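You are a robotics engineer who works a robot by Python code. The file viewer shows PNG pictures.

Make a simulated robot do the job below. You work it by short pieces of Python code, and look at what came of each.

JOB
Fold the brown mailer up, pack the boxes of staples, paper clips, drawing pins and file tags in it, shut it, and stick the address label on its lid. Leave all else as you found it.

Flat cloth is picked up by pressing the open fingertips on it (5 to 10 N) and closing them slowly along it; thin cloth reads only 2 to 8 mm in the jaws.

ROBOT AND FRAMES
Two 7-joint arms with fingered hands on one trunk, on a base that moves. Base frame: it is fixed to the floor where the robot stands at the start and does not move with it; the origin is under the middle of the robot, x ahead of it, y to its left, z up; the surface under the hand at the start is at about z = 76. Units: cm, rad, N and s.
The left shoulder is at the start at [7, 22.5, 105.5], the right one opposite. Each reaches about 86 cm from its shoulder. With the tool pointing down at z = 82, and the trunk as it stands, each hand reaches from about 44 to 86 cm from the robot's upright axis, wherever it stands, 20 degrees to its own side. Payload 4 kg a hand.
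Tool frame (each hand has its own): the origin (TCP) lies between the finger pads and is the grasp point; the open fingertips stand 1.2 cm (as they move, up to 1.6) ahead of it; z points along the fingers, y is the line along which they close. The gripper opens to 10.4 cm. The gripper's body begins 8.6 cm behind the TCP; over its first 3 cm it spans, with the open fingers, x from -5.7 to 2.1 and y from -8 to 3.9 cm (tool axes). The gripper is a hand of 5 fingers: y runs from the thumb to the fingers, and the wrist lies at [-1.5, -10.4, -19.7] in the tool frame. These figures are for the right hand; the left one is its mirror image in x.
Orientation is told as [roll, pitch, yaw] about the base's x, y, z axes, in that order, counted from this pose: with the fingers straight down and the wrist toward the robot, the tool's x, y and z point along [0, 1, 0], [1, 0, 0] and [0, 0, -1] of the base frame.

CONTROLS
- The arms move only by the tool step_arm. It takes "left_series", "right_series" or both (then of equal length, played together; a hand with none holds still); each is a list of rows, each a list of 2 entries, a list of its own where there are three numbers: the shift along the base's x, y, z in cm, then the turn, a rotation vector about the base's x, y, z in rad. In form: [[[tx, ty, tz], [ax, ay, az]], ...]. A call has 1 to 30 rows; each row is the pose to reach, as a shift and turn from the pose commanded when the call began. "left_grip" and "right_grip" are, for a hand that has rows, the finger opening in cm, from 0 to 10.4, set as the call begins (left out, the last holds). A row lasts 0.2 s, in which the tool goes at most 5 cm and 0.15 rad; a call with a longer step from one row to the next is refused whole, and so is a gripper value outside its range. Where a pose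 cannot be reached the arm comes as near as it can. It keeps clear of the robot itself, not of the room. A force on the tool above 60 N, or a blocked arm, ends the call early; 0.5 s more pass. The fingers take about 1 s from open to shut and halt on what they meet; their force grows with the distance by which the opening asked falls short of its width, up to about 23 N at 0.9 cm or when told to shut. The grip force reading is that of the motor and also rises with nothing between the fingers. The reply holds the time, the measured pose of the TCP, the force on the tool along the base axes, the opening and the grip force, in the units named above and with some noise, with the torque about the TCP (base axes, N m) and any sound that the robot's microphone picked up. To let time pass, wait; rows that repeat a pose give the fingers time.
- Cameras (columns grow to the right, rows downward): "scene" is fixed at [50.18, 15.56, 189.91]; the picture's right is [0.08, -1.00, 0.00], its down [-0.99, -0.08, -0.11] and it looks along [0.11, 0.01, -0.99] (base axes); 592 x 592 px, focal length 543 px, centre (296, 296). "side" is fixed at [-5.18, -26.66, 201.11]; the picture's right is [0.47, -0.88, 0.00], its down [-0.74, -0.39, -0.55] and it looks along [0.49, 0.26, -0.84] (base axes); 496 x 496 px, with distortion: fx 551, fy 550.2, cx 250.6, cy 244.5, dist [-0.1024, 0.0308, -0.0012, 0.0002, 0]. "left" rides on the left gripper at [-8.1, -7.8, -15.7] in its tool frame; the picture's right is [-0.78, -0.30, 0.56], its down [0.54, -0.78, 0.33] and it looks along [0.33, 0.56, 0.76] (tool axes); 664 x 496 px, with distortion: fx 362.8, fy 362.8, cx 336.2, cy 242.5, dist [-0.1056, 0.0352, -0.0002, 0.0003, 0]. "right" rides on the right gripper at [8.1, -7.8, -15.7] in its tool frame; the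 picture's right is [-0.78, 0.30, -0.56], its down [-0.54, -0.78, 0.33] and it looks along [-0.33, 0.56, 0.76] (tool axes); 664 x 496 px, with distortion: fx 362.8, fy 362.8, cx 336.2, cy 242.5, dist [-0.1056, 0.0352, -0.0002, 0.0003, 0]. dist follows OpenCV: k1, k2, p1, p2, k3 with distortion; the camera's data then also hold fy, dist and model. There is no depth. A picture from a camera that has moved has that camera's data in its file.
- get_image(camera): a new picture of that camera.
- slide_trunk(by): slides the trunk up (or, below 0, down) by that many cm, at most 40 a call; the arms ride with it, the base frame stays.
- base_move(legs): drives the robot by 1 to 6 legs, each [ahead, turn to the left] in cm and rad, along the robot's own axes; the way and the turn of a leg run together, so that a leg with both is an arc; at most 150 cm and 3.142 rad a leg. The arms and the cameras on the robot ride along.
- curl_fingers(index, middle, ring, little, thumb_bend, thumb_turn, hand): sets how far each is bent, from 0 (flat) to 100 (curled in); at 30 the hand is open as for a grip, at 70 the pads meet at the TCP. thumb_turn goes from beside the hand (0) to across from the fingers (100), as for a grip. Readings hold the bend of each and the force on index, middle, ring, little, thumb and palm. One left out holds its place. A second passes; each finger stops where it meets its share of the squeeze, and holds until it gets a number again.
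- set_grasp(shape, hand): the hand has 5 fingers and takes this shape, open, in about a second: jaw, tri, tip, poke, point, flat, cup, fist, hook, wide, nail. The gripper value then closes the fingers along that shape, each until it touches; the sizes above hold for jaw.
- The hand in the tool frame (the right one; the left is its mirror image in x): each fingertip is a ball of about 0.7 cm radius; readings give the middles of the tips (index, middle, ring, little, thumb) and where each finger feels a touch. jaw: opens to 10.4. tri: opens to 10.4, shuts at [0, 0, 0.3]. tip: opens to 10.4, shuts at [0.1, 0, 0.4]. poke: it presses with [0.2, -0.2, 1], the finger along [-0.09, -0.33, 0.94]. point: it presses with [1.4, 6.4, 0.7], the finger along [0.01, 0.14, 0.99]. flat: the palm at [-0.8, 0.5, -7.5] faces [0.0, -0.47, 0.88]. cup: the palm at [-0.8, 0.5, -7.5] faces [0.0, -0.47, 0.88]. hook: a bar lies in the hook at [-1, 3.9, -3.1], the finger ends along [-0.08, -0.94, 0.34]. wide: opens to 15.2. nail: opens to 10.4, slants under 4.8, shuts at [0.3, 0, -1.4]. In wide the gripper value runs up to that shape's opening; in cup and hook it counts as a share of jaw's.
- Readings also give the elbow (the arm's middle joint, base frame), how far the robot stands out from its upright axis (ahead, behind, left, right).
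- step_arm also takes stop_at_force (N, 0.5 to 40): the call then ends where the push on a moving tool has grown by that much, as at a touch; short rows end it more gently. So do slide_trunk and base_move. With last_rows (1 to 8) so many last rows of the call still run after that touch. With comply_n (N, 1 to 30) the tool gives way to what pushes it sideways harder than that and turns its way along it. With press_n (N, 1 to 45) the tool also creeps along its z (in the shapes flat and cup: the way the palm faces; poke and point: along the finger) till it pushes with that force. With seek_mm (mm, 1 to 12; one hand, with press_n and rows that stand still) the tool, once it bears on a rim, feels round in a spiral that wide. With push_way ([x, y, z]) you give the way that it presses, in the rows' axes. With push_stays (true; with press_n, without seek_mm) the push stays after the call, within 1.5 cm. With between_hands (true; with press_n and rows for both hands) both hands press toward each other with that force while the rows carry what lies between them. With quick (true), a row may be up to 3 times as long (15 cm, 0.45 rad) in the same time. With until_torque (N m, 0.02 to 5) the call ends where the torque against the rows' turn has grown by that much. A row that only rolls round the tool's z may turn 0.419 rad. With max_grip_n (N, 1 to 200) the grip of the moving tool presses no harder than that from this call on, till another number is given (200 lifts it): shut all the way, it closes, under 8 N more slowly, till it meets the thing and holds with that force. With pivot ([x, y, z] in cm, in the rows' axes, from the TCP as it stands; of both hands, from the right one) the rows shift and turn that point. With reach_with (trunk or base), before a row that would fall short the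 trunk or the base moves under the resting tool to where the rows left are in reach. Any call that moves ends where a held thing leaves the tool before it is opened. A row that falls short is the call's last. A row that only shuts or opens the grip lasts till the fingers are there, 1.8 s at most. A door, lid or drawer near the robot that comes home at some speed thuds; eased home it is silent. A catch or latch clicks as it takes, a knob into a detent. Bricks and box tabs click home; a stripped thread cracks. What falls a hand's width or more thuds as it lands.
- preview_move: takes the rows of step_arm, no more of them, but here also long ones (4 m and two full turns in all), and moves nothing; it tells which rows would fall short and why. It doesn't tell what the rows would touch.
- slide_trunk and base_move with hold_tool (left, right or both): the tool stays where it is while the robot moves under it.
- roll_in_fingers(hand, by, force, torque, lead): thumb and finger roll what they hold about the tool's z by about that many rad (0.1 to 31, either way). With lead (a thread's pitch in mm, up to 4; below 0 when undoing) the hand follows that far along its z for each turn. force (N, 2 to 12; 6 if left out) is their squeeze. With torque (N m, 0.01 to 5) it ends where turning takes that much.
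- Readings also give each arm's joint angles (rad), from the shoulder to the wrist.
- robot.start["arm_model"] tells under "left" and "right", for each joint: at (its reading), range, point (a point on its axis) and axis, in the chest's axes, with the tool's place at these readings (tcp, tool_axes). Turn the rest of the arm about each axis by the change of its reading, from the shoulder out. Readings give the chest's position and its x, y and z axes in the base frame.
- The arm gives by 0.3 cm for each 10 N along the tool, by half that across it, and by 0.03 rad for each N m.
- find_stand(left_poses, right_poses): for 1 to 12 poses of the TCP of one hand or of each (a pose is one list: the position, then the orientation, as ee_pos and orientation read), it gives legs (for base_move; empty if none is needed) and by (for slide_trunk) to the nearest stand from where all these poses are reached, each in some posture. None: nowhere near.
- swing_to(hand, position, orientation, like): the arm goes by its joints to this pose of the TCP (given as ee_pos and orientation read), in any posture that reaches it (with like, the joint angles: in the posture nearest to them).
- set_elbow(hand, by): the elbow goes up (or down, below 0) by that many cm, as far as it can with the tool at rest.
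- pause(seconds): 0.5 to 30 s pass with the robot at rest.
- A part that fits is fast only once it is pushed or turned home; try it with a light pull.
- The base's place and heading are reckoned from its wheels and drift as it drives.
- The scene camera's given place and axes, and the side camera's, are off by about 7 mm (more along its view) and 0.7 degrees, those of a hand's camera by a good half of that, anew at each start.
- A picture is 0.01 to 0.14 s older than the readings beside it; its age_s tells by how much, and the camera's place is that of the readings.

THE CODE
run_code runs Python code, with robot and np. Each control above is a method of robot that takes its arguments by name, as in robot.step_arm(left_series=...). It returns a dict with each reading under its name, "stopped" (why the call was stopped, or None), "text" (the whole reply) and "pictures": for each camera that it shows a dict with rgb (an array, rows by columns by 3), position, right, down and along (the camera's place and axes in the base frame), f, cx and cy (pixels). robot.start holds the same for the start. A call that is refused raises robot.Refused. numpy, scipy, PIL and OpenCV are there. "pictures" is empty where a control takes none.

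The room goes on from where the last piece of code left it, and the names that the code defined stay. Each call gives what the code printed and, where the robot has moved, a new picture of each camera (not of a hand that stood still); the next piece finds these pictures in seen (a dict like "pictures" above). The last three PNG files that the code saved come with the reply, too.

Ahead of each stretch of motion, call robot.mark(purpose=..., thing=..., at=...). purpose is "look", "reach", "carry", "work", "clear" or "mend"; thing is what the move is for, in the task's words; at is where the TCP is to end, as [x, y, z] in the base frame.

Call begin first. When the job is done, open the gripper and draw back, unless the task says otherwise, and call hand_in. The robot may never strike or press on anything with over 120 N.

Request:
begin()

```text
The code runs in /workdir/runs/start0.
time_s: 0.0
left_ee_pos: [51.4, 30.78, 101.74]
left_orientation: [-0.001, -0.002, 0.002]
left_ft_force: [0.1, 0.4, -0.3]
left_wrist_torque: [-0.02, -0.01, 0.02]
left_width: 10.37
left_grip_force: 0.2
left_shape: jaw
left_bend: [30.0, 30.0, 30.0, 30.0, 30.0, 97.0]
left_finger forces: [0.0, 0.0, 0.1, 0.0, 0.1, 0.0]
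left_fingertips: [[-0.55, 5.8, 0.29], [1.13, 5.87, 0.35], [2.84, 6.0, 0.01], [4.24, 5.7, -1.82], [0.05, -5.92, 0.19]]
left_joint angles: [1.124, 0.855, -0.377, 1.962, 1.037, -1.972, 0.59]
left_elbow: [27.81, 46.69, 97.85]
right_ee_pos: [52.15, -11.08, 100.32]
right_orientation: [0.001, -0.003, 0.001]
right_ft_force: [-0.8, -1.1, 0.1]
right_wrist_torque: [-0.02, 0.01, 0.03]
right_width: 10.38
right_grip_force: 0.1
right_shape: jaw
right_bend: [30.0, 30.0, 30.0, 30.0, 30.0, 97.0]
right_finger forces: [0.0, 0.0, 0.1, 0.1, 0.1, 0.1]
right_fingertips: [[0.58, 5.84, 0.31], [-1.09, 5.87, 0.46], [-2.77, 5.9, 0.03], [-4.37, 5.67, -1.82], [-0.06, -5.88, 0.17]]
right_joint angles: [1.595, 0.611, -1.114, 1.963, -2.016, 1.81, -1.962]
right_elbow: [35.07, -39.93, 106.98]
trunk travel left (down, up): [-55.0, 39.0]
robot x, y, heading: [0.12, -0.01, -0.007]
stands out: [59.7, 27.0, 55.0, 47.4]
chest position: [0.0, -0.07, 105.52]
chest axes: [[1.0, 0.0, -0.0002], [0.0, 1.0, -0.0001], [0.0002, 0.0001, 1.0]]
at 0 s; pictures: scene, right, left, side
```

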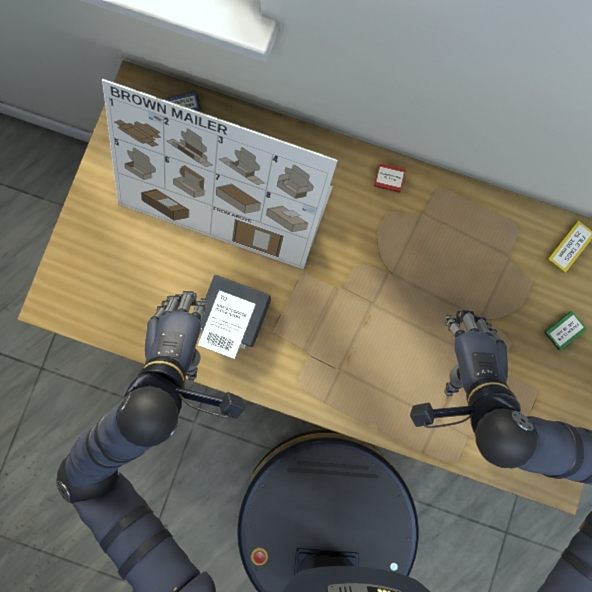

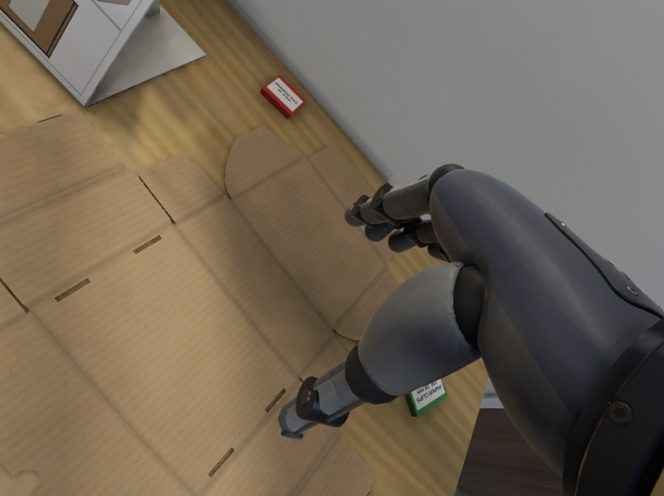

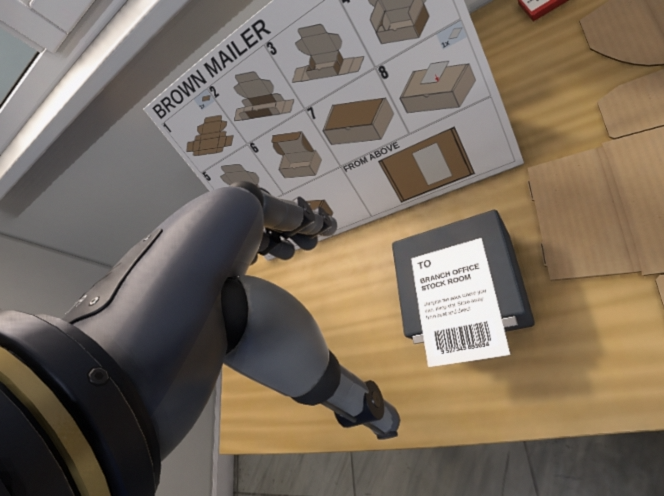

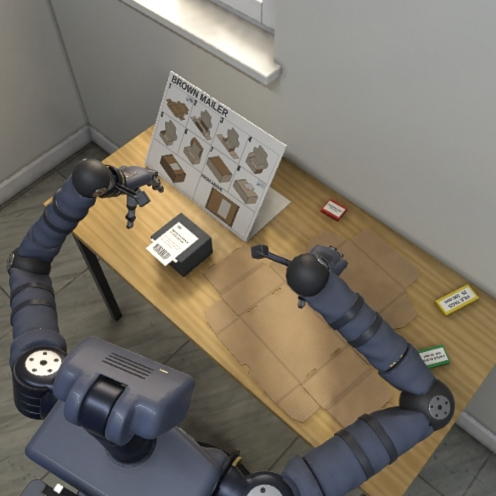

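```python
from PIL import Image
import cv2, json
print(robot.start.keys())
P=robot.start['pictures']
for k,v in P.items():
    print(k,{a:(b if a!='rgb' else b.shape) for a,b in v.items()})
def up(img,box,s,name):
    x0,y0,x1,y1=box
    im=Image.fromarray(np.asarray(img)[y0:y1,x0:x1]).resize((int((x1-x0)*s),int((y1-y0)*s)),Image.LANCZOS)
    im.save(name)
up(P['scene']['rgb'],(90,60,350,280),5,'a.png')
up(P['left']['rgb'],(130,0,540,260),3.3,'b.png')
up(P['scene']['rgb'],(260,150,592,490),4,'c.png')
print(robot.start['arm_model'])
```

```text
dict_keys(['stopped', 'text', 'time_s', 'left_ee_pos', 'left_orientation', 'left_ft_force', 'left_wrist_torque', 'left_width', 'left_grip_force', 'left_shape', 'left_bend', 'left_finger forces', 'left_fingertips', 'left_joint angles', 'left_elbow', 'right_ee_pos', 'right_orientation', 'right_ft_force', 'right_wrist_torque', 'right_width', 'right_grip_force', 'right_shape', 'right_bend', 'right_finger forces', 'right_fingertips', 'right_joint angles', 'right_elbow', 'trunk travel left (down, up)', 'robot x, y, heading', 'stands out', 'chest position', 'chest axes', 'pictures', 'arm_model'])
scene {'position': array([ 50.18,  15.56, 189.91]), 'right': array([ 0.0775, -0.997 ,  0.    ]), 'down': array([-0.9911, -0.077 , -0.1085]), 'along': array([ 0.1082,  0.0084, -0.9941]), 'f': 543.1, 'cx': 296.0, 'cy': 296.0, 'age_s': 0.081, 'rgb': (592, 592, 3)}
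right {'position': array([ 44.27,  -2.98, 116.13]), 'right': array([ 0.2964, -0.7764,  0.5562]), 'down': array([-0.777 , -0.5347, -0.3323]), 'along': array([ 0.5554, -0.3337, -0.7617]), 'f': 362.8, 'cx': 336.2, 'cy': 242.5, 'fy': 362.8, 'dist': array([-0.1056,  0.0352, -0.0002,  0.0003,  0.    ]), 'model': 'radial', 'age_s': 0.039, 'rgb': (496, 664, 3)}
left {'position': array([ 43.62,  22.65, 117.37]), 'right': array([-0.294 , -0.7775, -0.5559]), 'down': array([-0.7775,  0.5329, -0.3341]), 'along': array([ 0.5559,  0.334 , -0.7611]), 'f': 362.8, 'cx': 336.2, 'cy': 242.5, 'fy': 362.8, 'dist': array([-0.1056,  0.0352, -0.0002,  0.0003,  0.    ]), 'model': 'radial', 'age_s': 0.034, 'rgb': (496, 664, 3)}
side {'position': array([ -5.18, -26.66, 201.11]), 'right': array([ 0.4679, -0.8838,  0.    ]), 'down': array([-0.7384, -0.3909, -0.5495]), 'along': array([ 0.4857,  0.2571, -0.8355]), 'f': 551.0, 'cx': 250.6, 'cy': 244.5, 'fy': 550.2, 'dist': array([-0.1024,  0.0308, -0.0012,  0.0002,  0.    ]), 'model': 'radial', 'age_s': 0.099, 'rgb': (496, 496, 3)}
{'left': {'at': [1.12469, 0.85591, -0.37734, 1.96245, 1.03742, -1.97187, 0.5901], 'range': [[-1.15192, 2.96706], [-0.40143, 2.56563], [-2.56563, 2.56563], [0.03491, 2.51327], [-2.86234, 2.86234], [-2.00713, 2.00713], [-3.00197, 3.00197]], 'point': [[6.98, 15.49, 0.01], [6.98, 22.49, 0.01], [12.84, 29.97, -2.79], [27.8, 46.93, -7.88], [33.13, 43.07, -0.2], [41.08, 32.28, 16.08], [44.39, 32.28, 11.69]], 'axis': [[0.0, -1.0, -0.0001], [0.4313, -0.0001, 0.9022], [-0.5914, -0.7552, 0.2827], [0.4744, -0.6094, -0.6353], [-0.3769, 0.5116, -0.7722], [-0.4438, -0.8315, -0.3343], [-0.6014, -0.0002, 0.7989]], 'slides': [False, False, False, False, False, False, False], 'tcp': [51.51, 30.78, -3.65], 'tool_axes': [[-0.0009, 1.0, -0.0005],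 [1.0, 0.0009, -0.0005], [-0.0005, -0.0005, -1.0]]}, 'right': {'at': [1.59453, 0.61139, -1.113, 1.96332, -2.01586, 1.81026, -1.96175], 'range': [[-1.15192, 2.96706], [-0.40143, 2.56563], [-2.56563, 2.56563], [0.03491, 2.51327], [-2.86234, 2.86234], [-2.00713, 2.00713], [-3.00197, 3.00197]], 'point': [[6.98, -15.51, 0.01], [6.98, -22.51, 0.01], [15.09, -28.19, 0.2], [35.0, -39.98, 1.56], [38.42, -31.57, 6.03], [41.63, -12.64, 14.72], [44.95, -12.64, 10.33]], 'axis': [[0.0, -1.0, -0.0001], [0.0239, 0.0001, -0.9997], [0.8186, -0.574, 0.0195], [-0.2751, -0.362, 0.8907], [0.1527, 0.8982, 0.4122], [-0.7383, 0.3809, -0.5566], [0.602, 0.0001, -0.7985]], 'slides': [False, False, False, False, False, False, False], 'tcp': [52.08, -11.13, -5.0], 'tool_axes': [[-0.0001, 1.0, 0.0], [1.0, 0.0001, 0.0003], [0.0003, 0.0, -1.0]]}}
at 0 s; pictures: a.png, b.png, c.png
```

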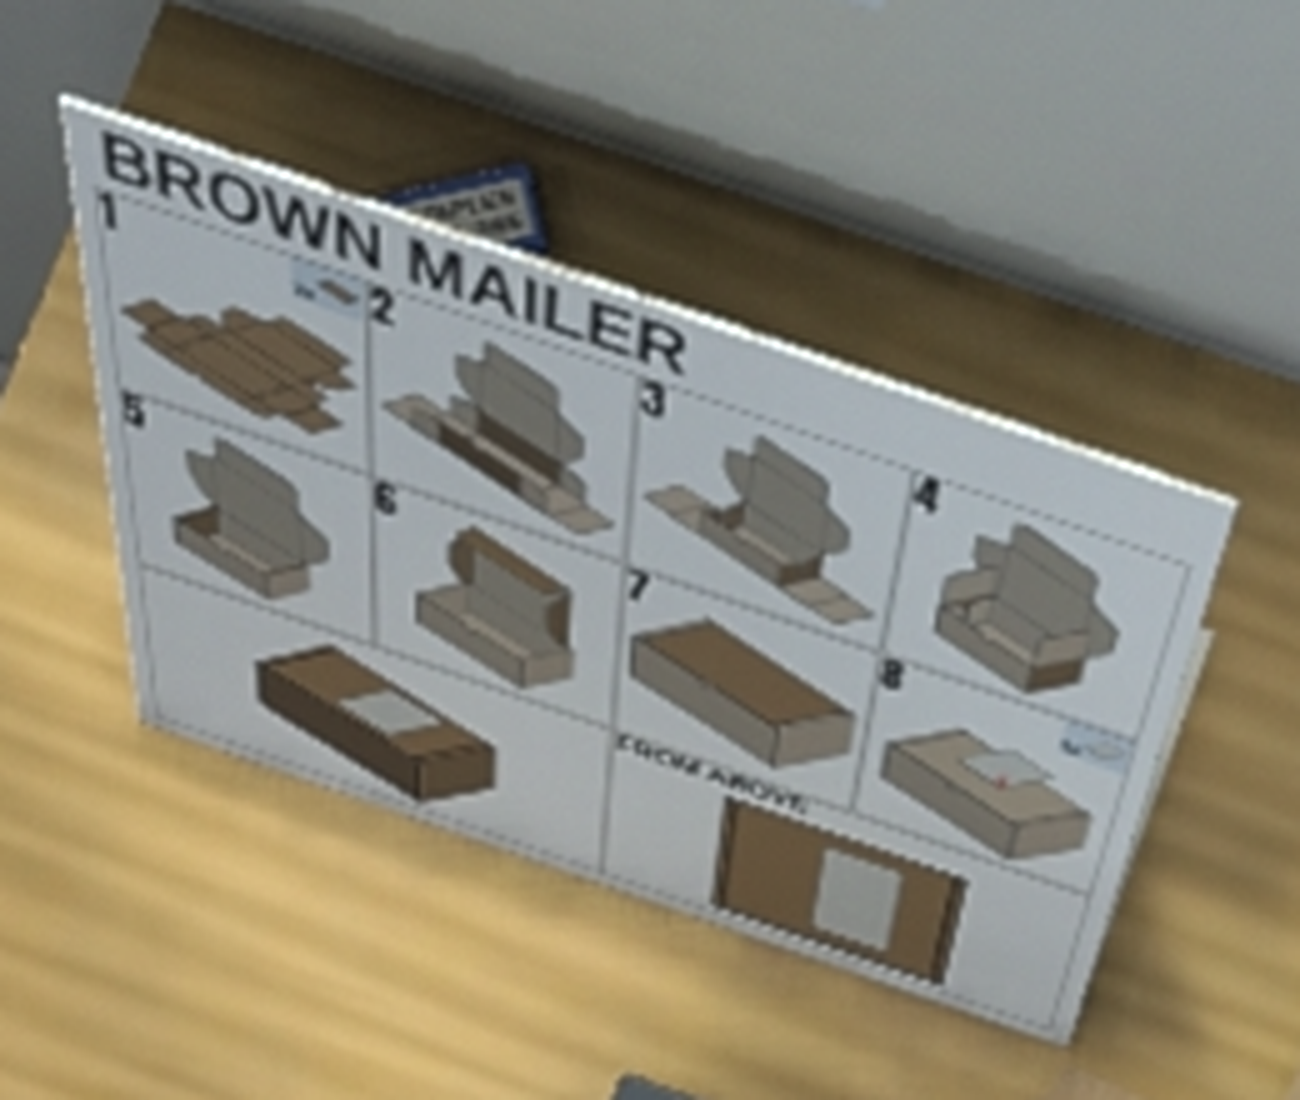

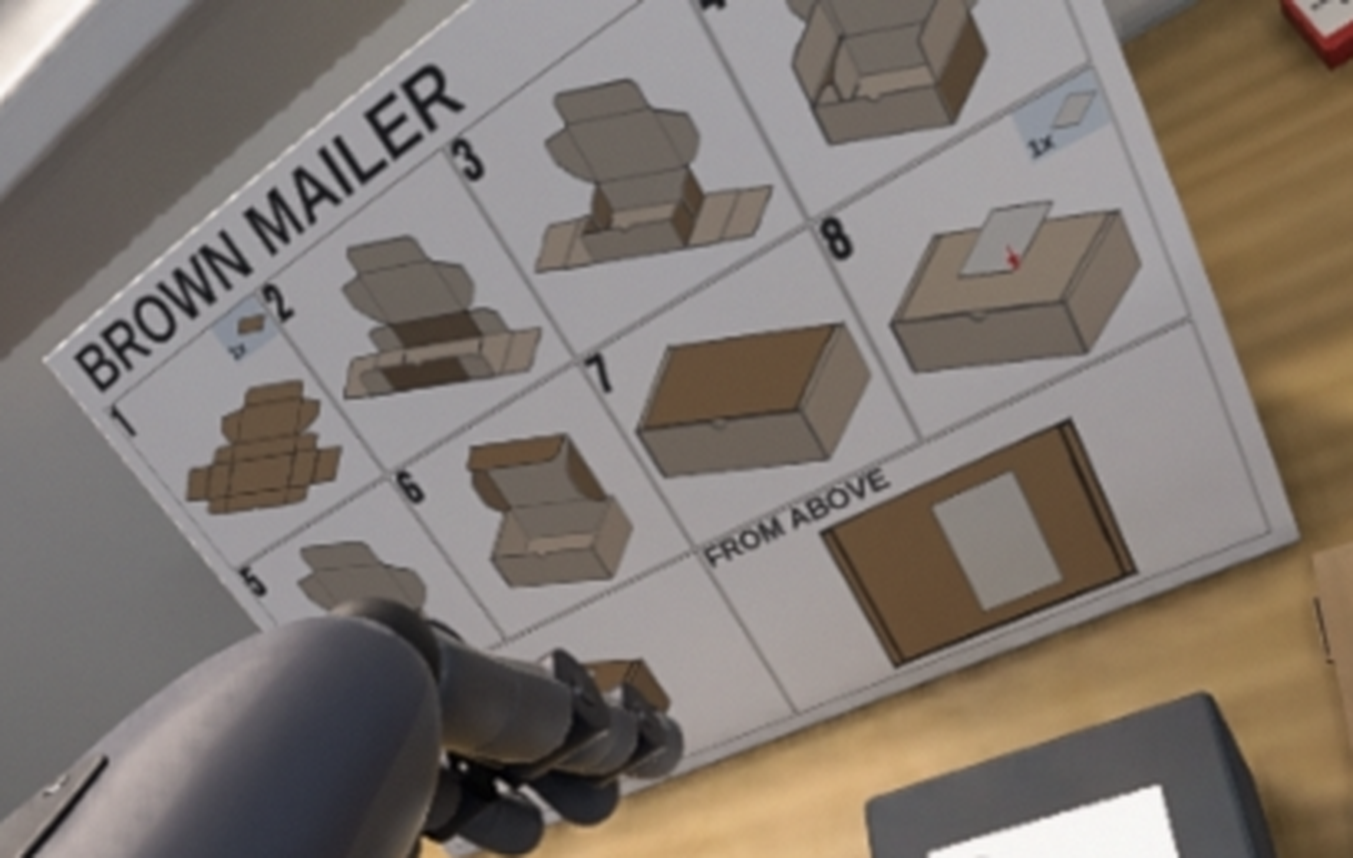

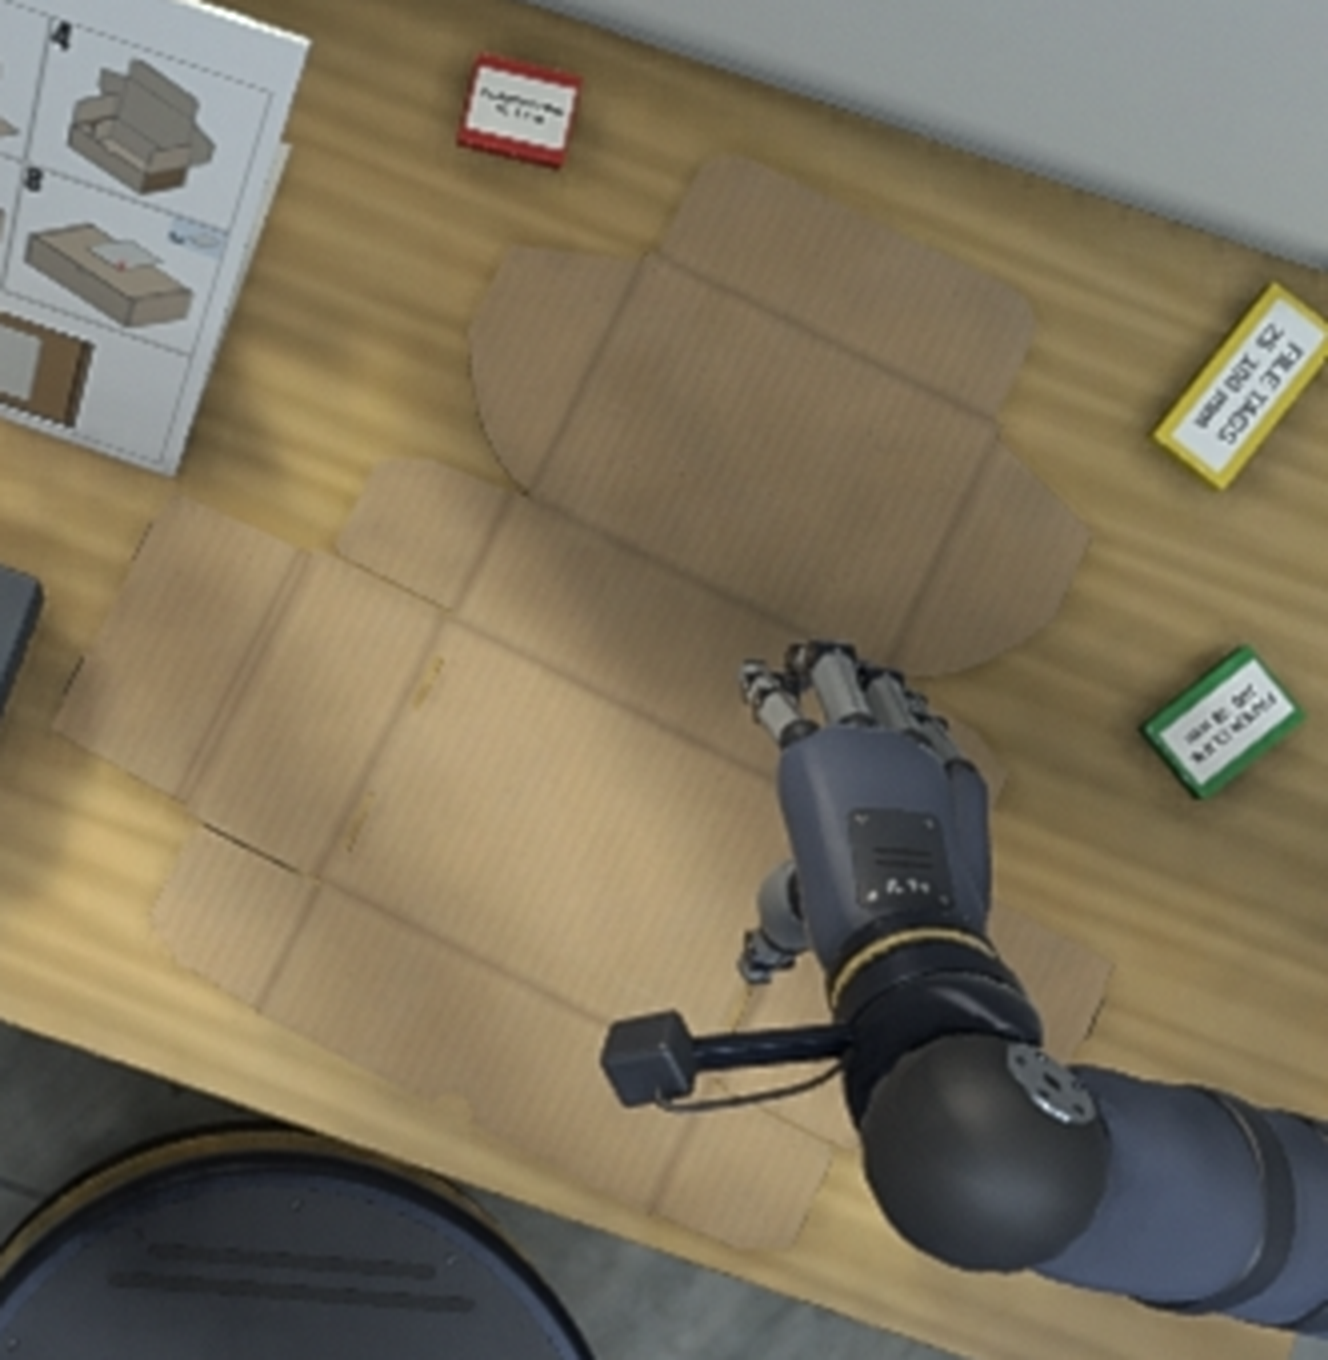

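```python
from PIL import ImageDraw
from scipy.spatial.transform import Rotation as Rot
def proj(c,X):
    X=np.asarray(X,float); d=X-np.asarray(c['position'])
    x=d@np.asarray(c['right']); y=d@np.asarray(c['down']); z=d@np.asarray(c['along'])
    x=x/z;y=y/z
    if 'dist' in c:
        k1,k2,p1,p2,k3=c['dist']; r2=x*x+y*y; f=1+k1*r2+k2*r2*r2+k3*r2**3
        x,y=x*f+2*p1*x*y+p2*(r2+2*x*x), y*f+p1*(r2+2*y*y)+2*p2*x*y
    return np.stack([c['f']*x+c['cx'],c.get('fy',c['f'])*y+c['cy']],-1)
def ray(c,uv):
    x=(uv[0]-c['cx'])/c['f']; y=(uv[1]-c['cy'])/c.get('fy',c['f'])
    if 'dist' in c:
        k1,k2,p1,p2,k3=c['dist']; x0,y0=x,y
        for i in range(30):
            r2=x*x+y*y; f=1+k1*r2+k2*r2*r2+k3*r2**3
            x,y=(x0-2*p1*x*y-p2*(r2+2*x*x))/f,(y0-p1*(r2+2*y*y)-2*p2*x*y)/f
    d=x*np.asarray(c['right'])+y*np.asarray(c['down'])+np.asarray(c['along'])
    return d/np.linalg.norm(d)
def bp(c,uv,z):
    d=ray(c,uv); p=np.asarray(c['position']); return p+d*(z-p[2])/d[2]
def tri(obs):
    A=np.zeros((3,3));b=np.zeros(3)
    for c,uv in obs:
        d=ray(c,uv);M=np.eye(3)-np.outer(d,d);A+=M;b+=M@np.asarray(c['position'])
    X=np.linalg.solve(A,b)
    return X,[np.round(proj(c,X)-uv,1) for c,uv in obs]
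def avg(cam,n=8):
    L=[robot.get_image(cam) for i in range(n)]
    L=[(l['pictures'][cam] if 'pictures' in l else l) for l in L]
    c=dict(L[-1]); c['rgb']=np.mean([l['rgb'].astype(float) for l in L],0).round().astype(np.uint8); return c
def ortho(c,o,ang,ur,vr,z,s=16,name=None,grid=5):
    # u ahead (up in picture), v left
    eu=np.array([np.cos(ang),np.sin(ang),0]);ev=np.array([-np.sin(ang),np.cos(ang),0])
    U=ur[1]-(np.arange(int((ur[1]-ur[0])*s))+.5)/s; V=vr[1]-(np.arange(int((vr[1]-vr[0])*s))+.5)/s
    X=np.array([o[0],o[1],z])+U[:,None,None]*eu+V[None,:,None]*ev
    uv=(proj(c,X)-0.5).astype(np.float32)
    im=cv2.remap(np.ascontiguousarray(c['rgb']),uv[...,0],uv[...,1],cv2.INTER_CUBIC)
    im=Image.fromarray(im); d=ImageDraw.Draw(im)
    if grid:
        for u in np.arange(np.ceil(ur[0]/grid)*grid,ur[1],grid):
            d.text((2,(ur[1]-u)*s-5),'%g'%u,fill=(255,0,0))
            for v in np.arange(np.ceil(vr[0]/grid)*grid,vr[1],grid):
                x,y=(vr[1]-v)*s,(ur[1]-u)*s
                d.line([x-3,y,x+3,y],fill=(0,0,255));d.line([x,y-3,x,y+3],fill=(0,0,255))
        for v in np.arange(np.ceil(vr[0]/grid)*grid,vr[1],grid):
            d.text(((vr[1]-v)*s-5,2),'%g'%v,fill=(255,0,0))
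    if name: im.save(name)
    return im
r=robot.get_image('scene'); print(type(r), r.keys())
C0={k:avg(k) for k in ['scene','side','left','right']}
ortho(C0['scene'],(0,0),0,(10,115),(-55,80),76,10,'a.png')
ortho(C0['right'],(0,0),0,(20,100),(-50,30),76,14,'b.png')
ortho(C0['side'],(0,0),0,(10,115),(-55,80),76,10,'c.png')
```

```text
Traceback (most recent call last):
  File "code2", line 51, in <module>
    r=robot.get_image('scene'); print(type(r), r.keys())
TypeError: Robot.__getattr__.<locals>.call() takes 0 positional arguments but 1 was given
at 0 s; pictures: none, as the robot has not moved
```

```python
r=robot.get_image(camera='scene'); print(type(r), r.keys())
def img(cam):
    l=robot.get_image(camera=cam)
    return l['pictures'][cam] if 'pictures' in l else l
def avg(cam,n=6):
    L=[img(cam) for i in range(n)]
    c=dict(L[-1]); c['rgb']=np.mean([l['rgb'].astype(float) for l in L],0).round().astype(np.uint8); return c
C0={k:avg(k) for k in ['scene','side','left','right']}
ortho(C0['scene'],(0,0),0,(10,115),(-55,80),76,10,'a.png')
ortho(C0['right'],(0,0),0,(20,100),(-50,30),76,14,'b.png')
ortho(C0['side'],(0,0),0,(10,115),(-55,80),76,10,'c.png')
```

```text
<class 'dict'> dict_keys(['stopped', 'text', 'taken', 'pictures'])
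at 0 s; pictures: a.png, b.png, c.png
```

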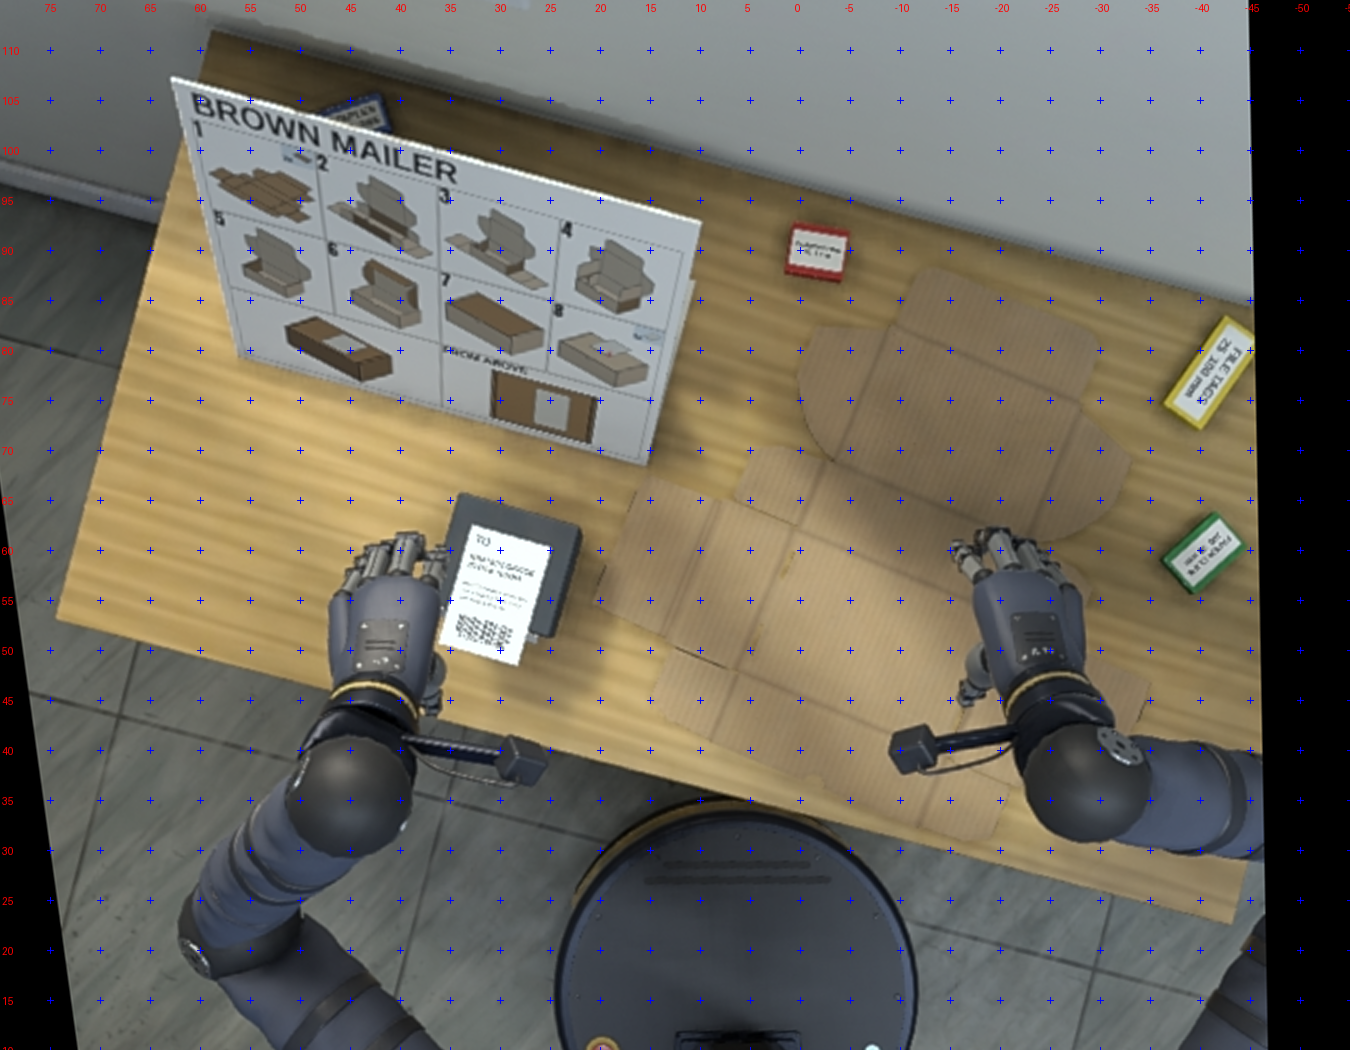

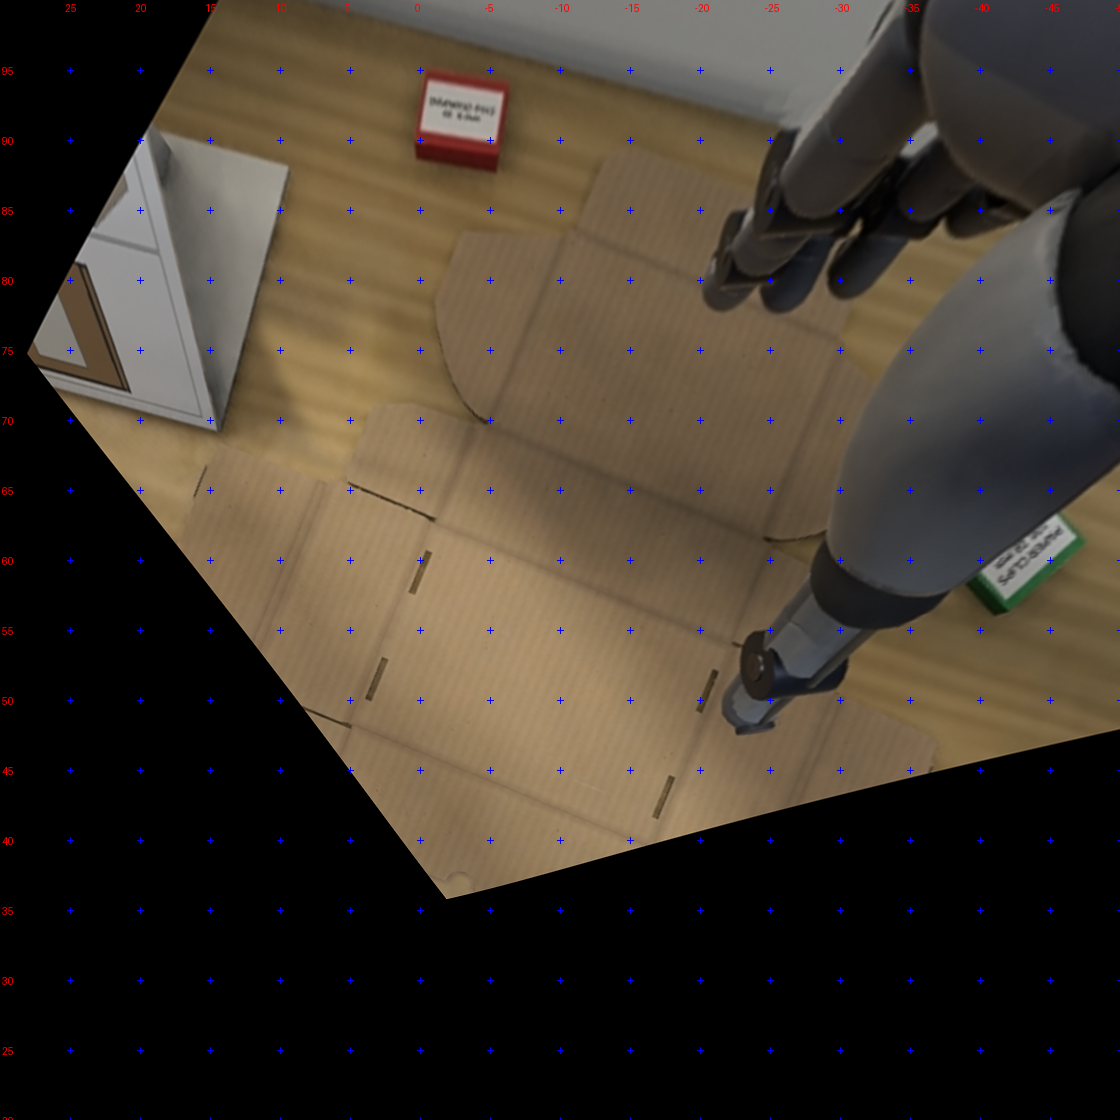

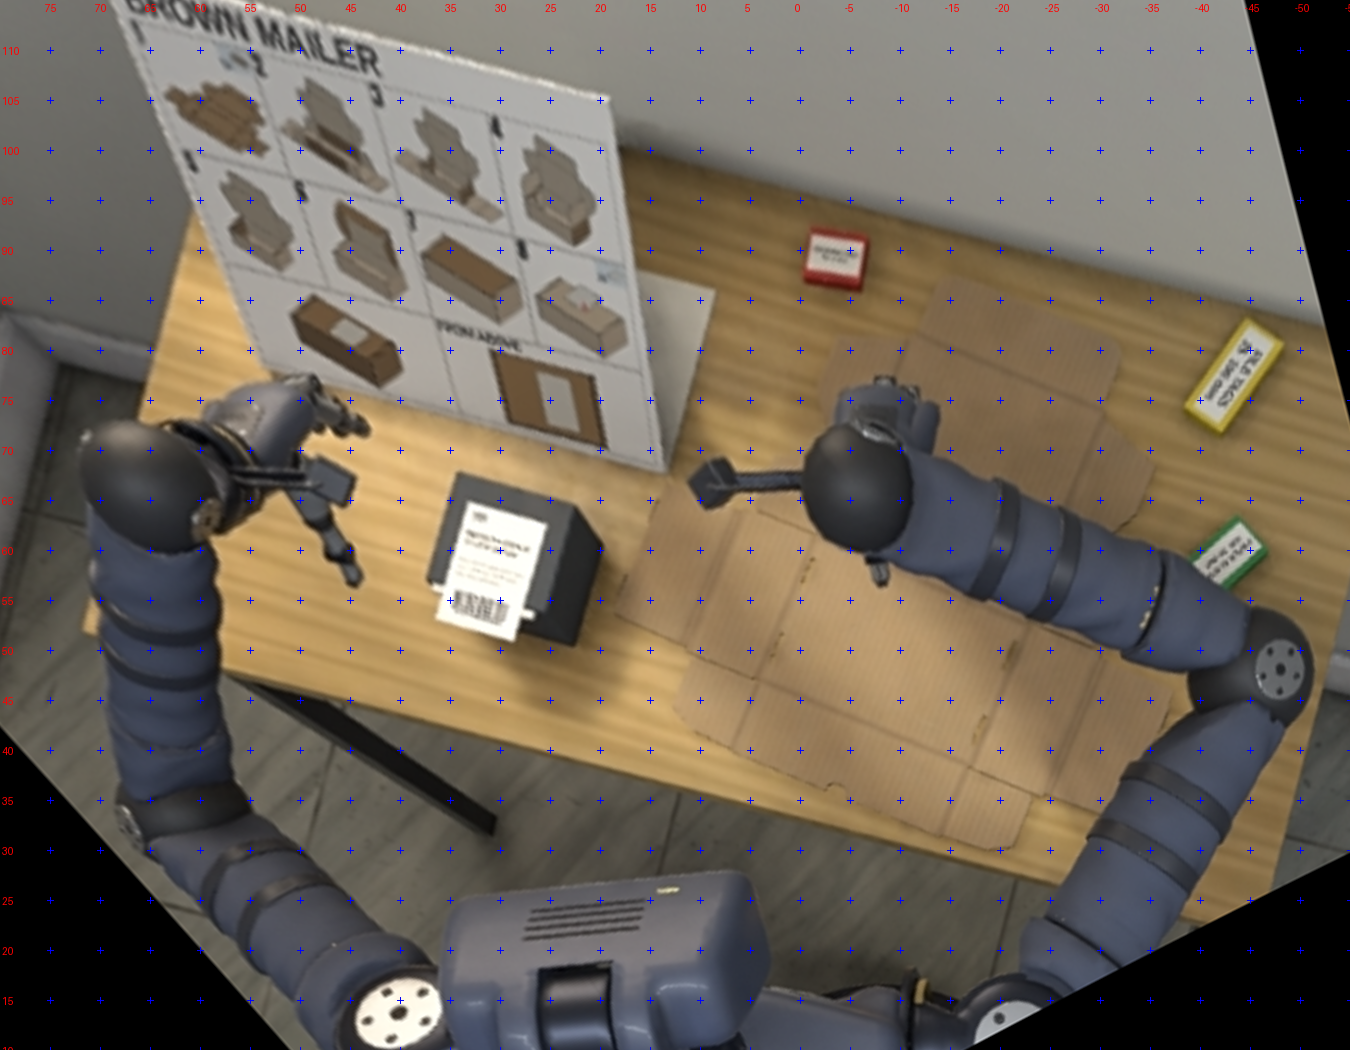

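```python
ang=np.radians(-20.9)
ortho(C0['scene'],(51,-8),ang,(-20,42),(-32,32),76.2,20,'a.png')
ortho(C0['right'],(51.3,-9),ang,(-20,42),(-32,32),76.2,20,'b.png')
ortho(C0['left'],(51.3,-9),ang,(-20,42),(0,55),76.2,20,'c.png')
```

```text
at 0 s; pictures: a.png, b.png, c.png
```

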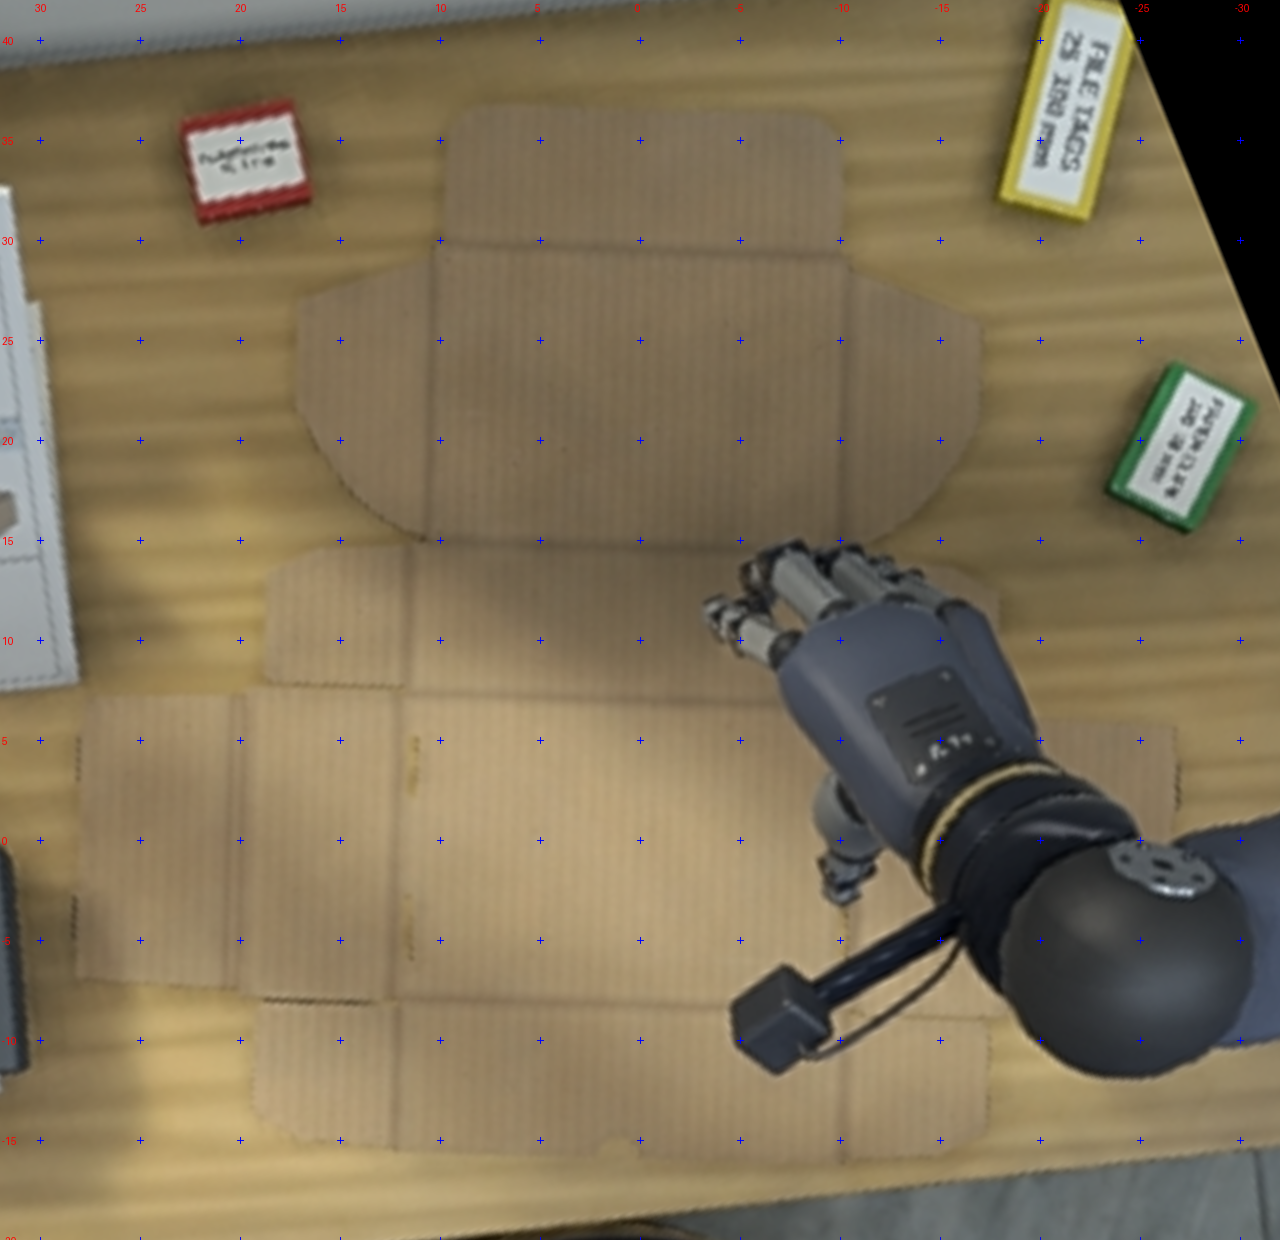

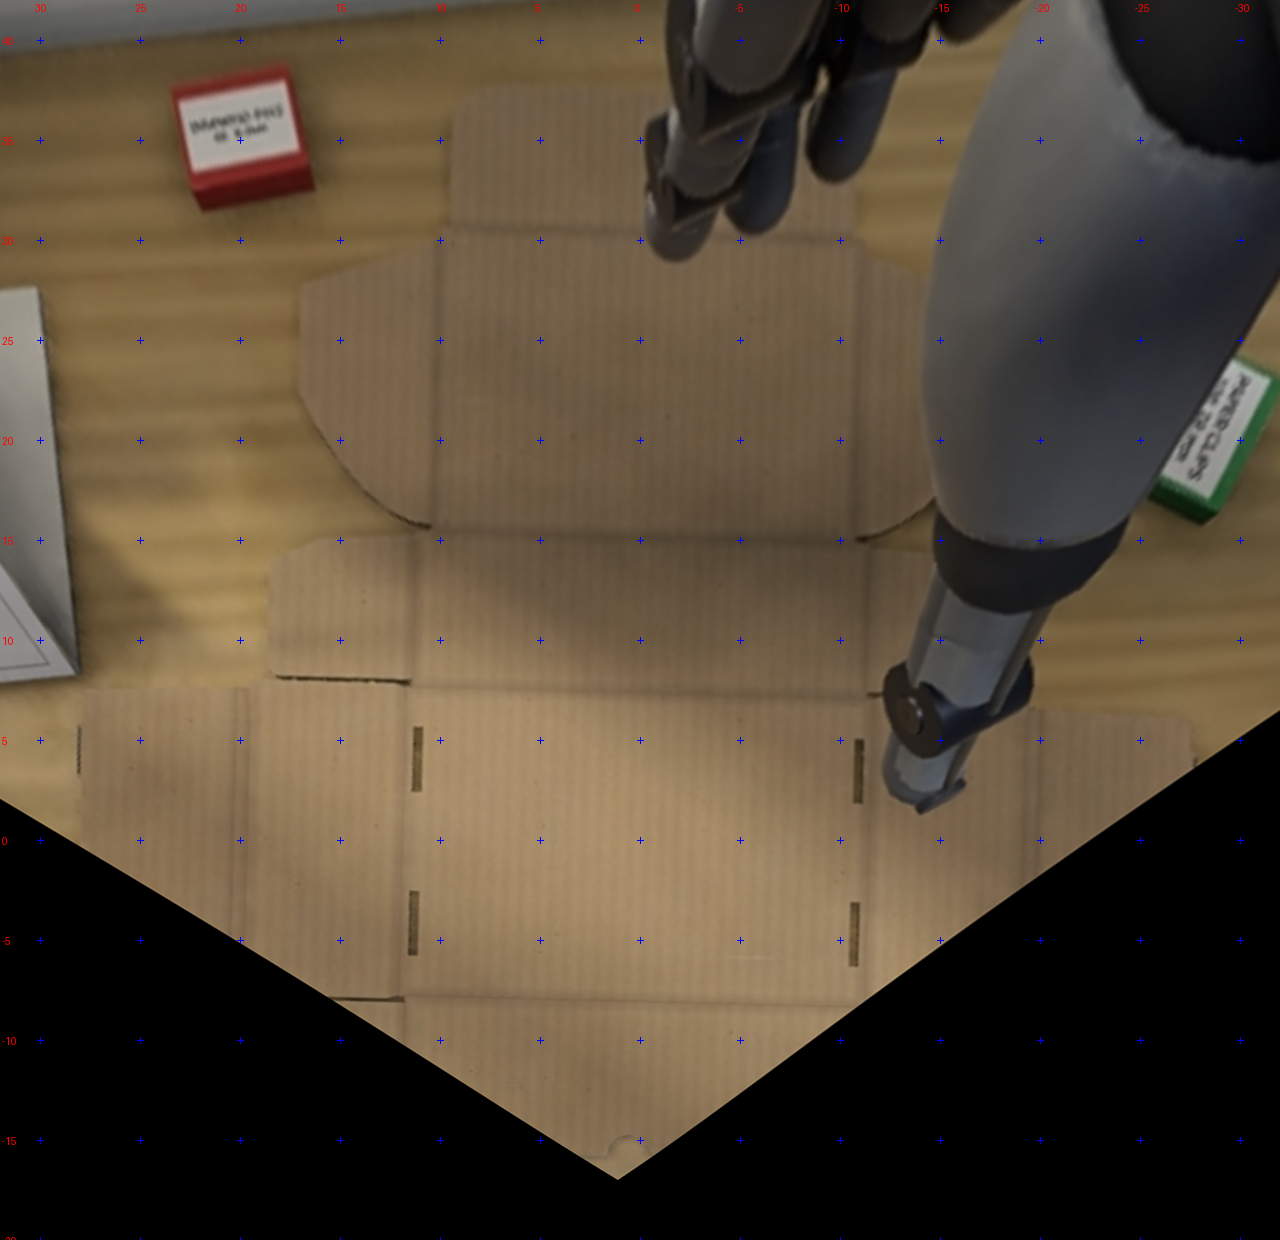

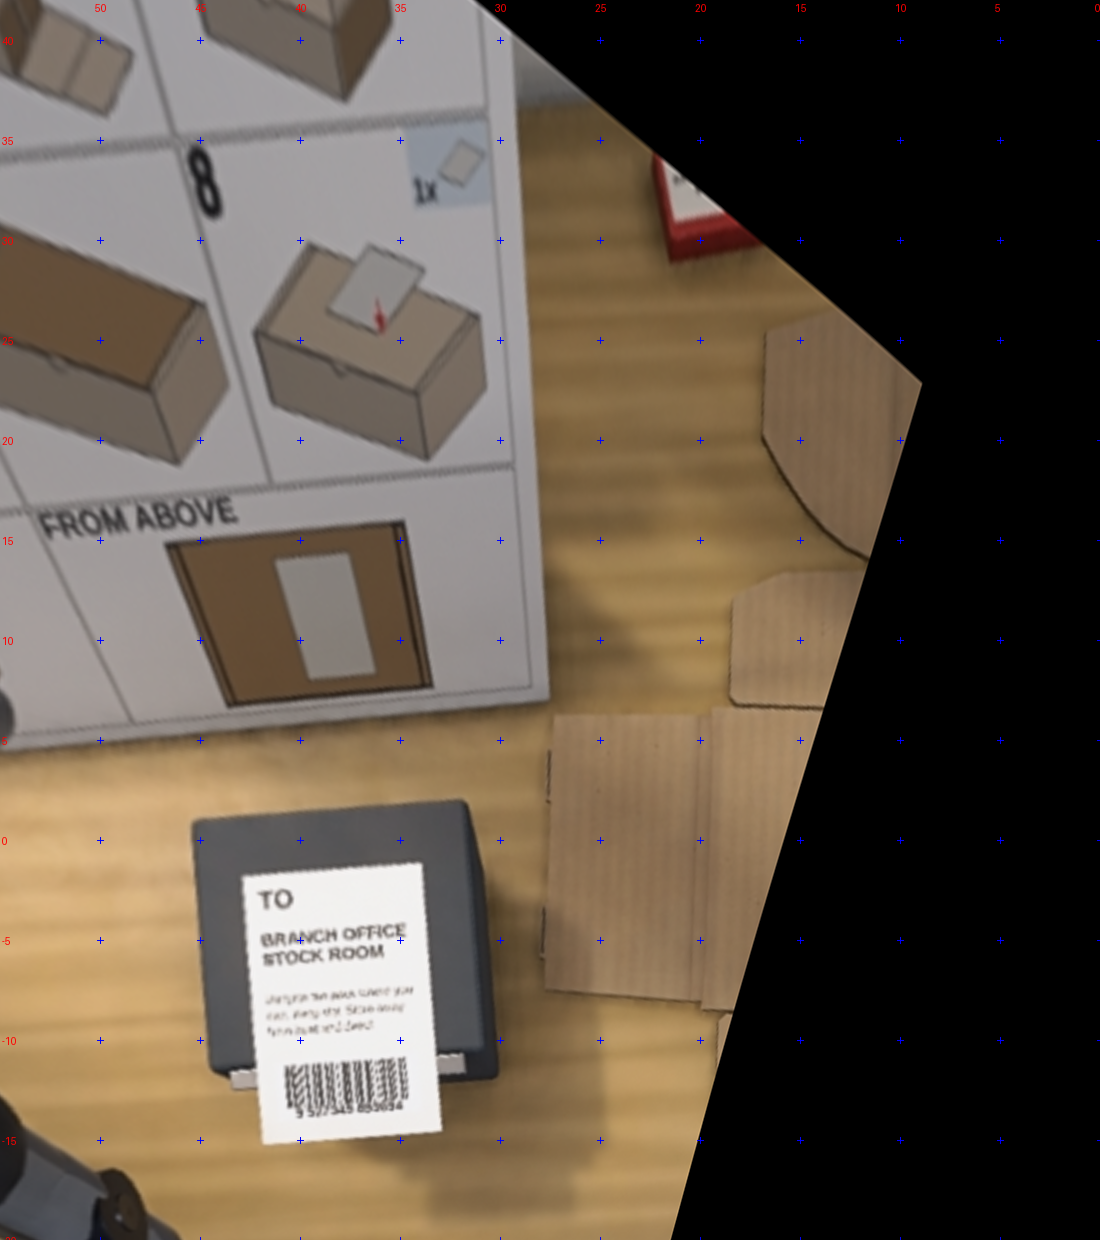

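```python
up(C0['left']['rgb'],(490,0,664,330),4.5,'a.png')
up(C0['right']['rgb'],(0,90,340,340),4,'b.png')
up(C0['side']['rgb'],(190,220,440,440),5.5,'c.png')
```

```text
at 0 s; pictures: a.png, b.png, c.png
```

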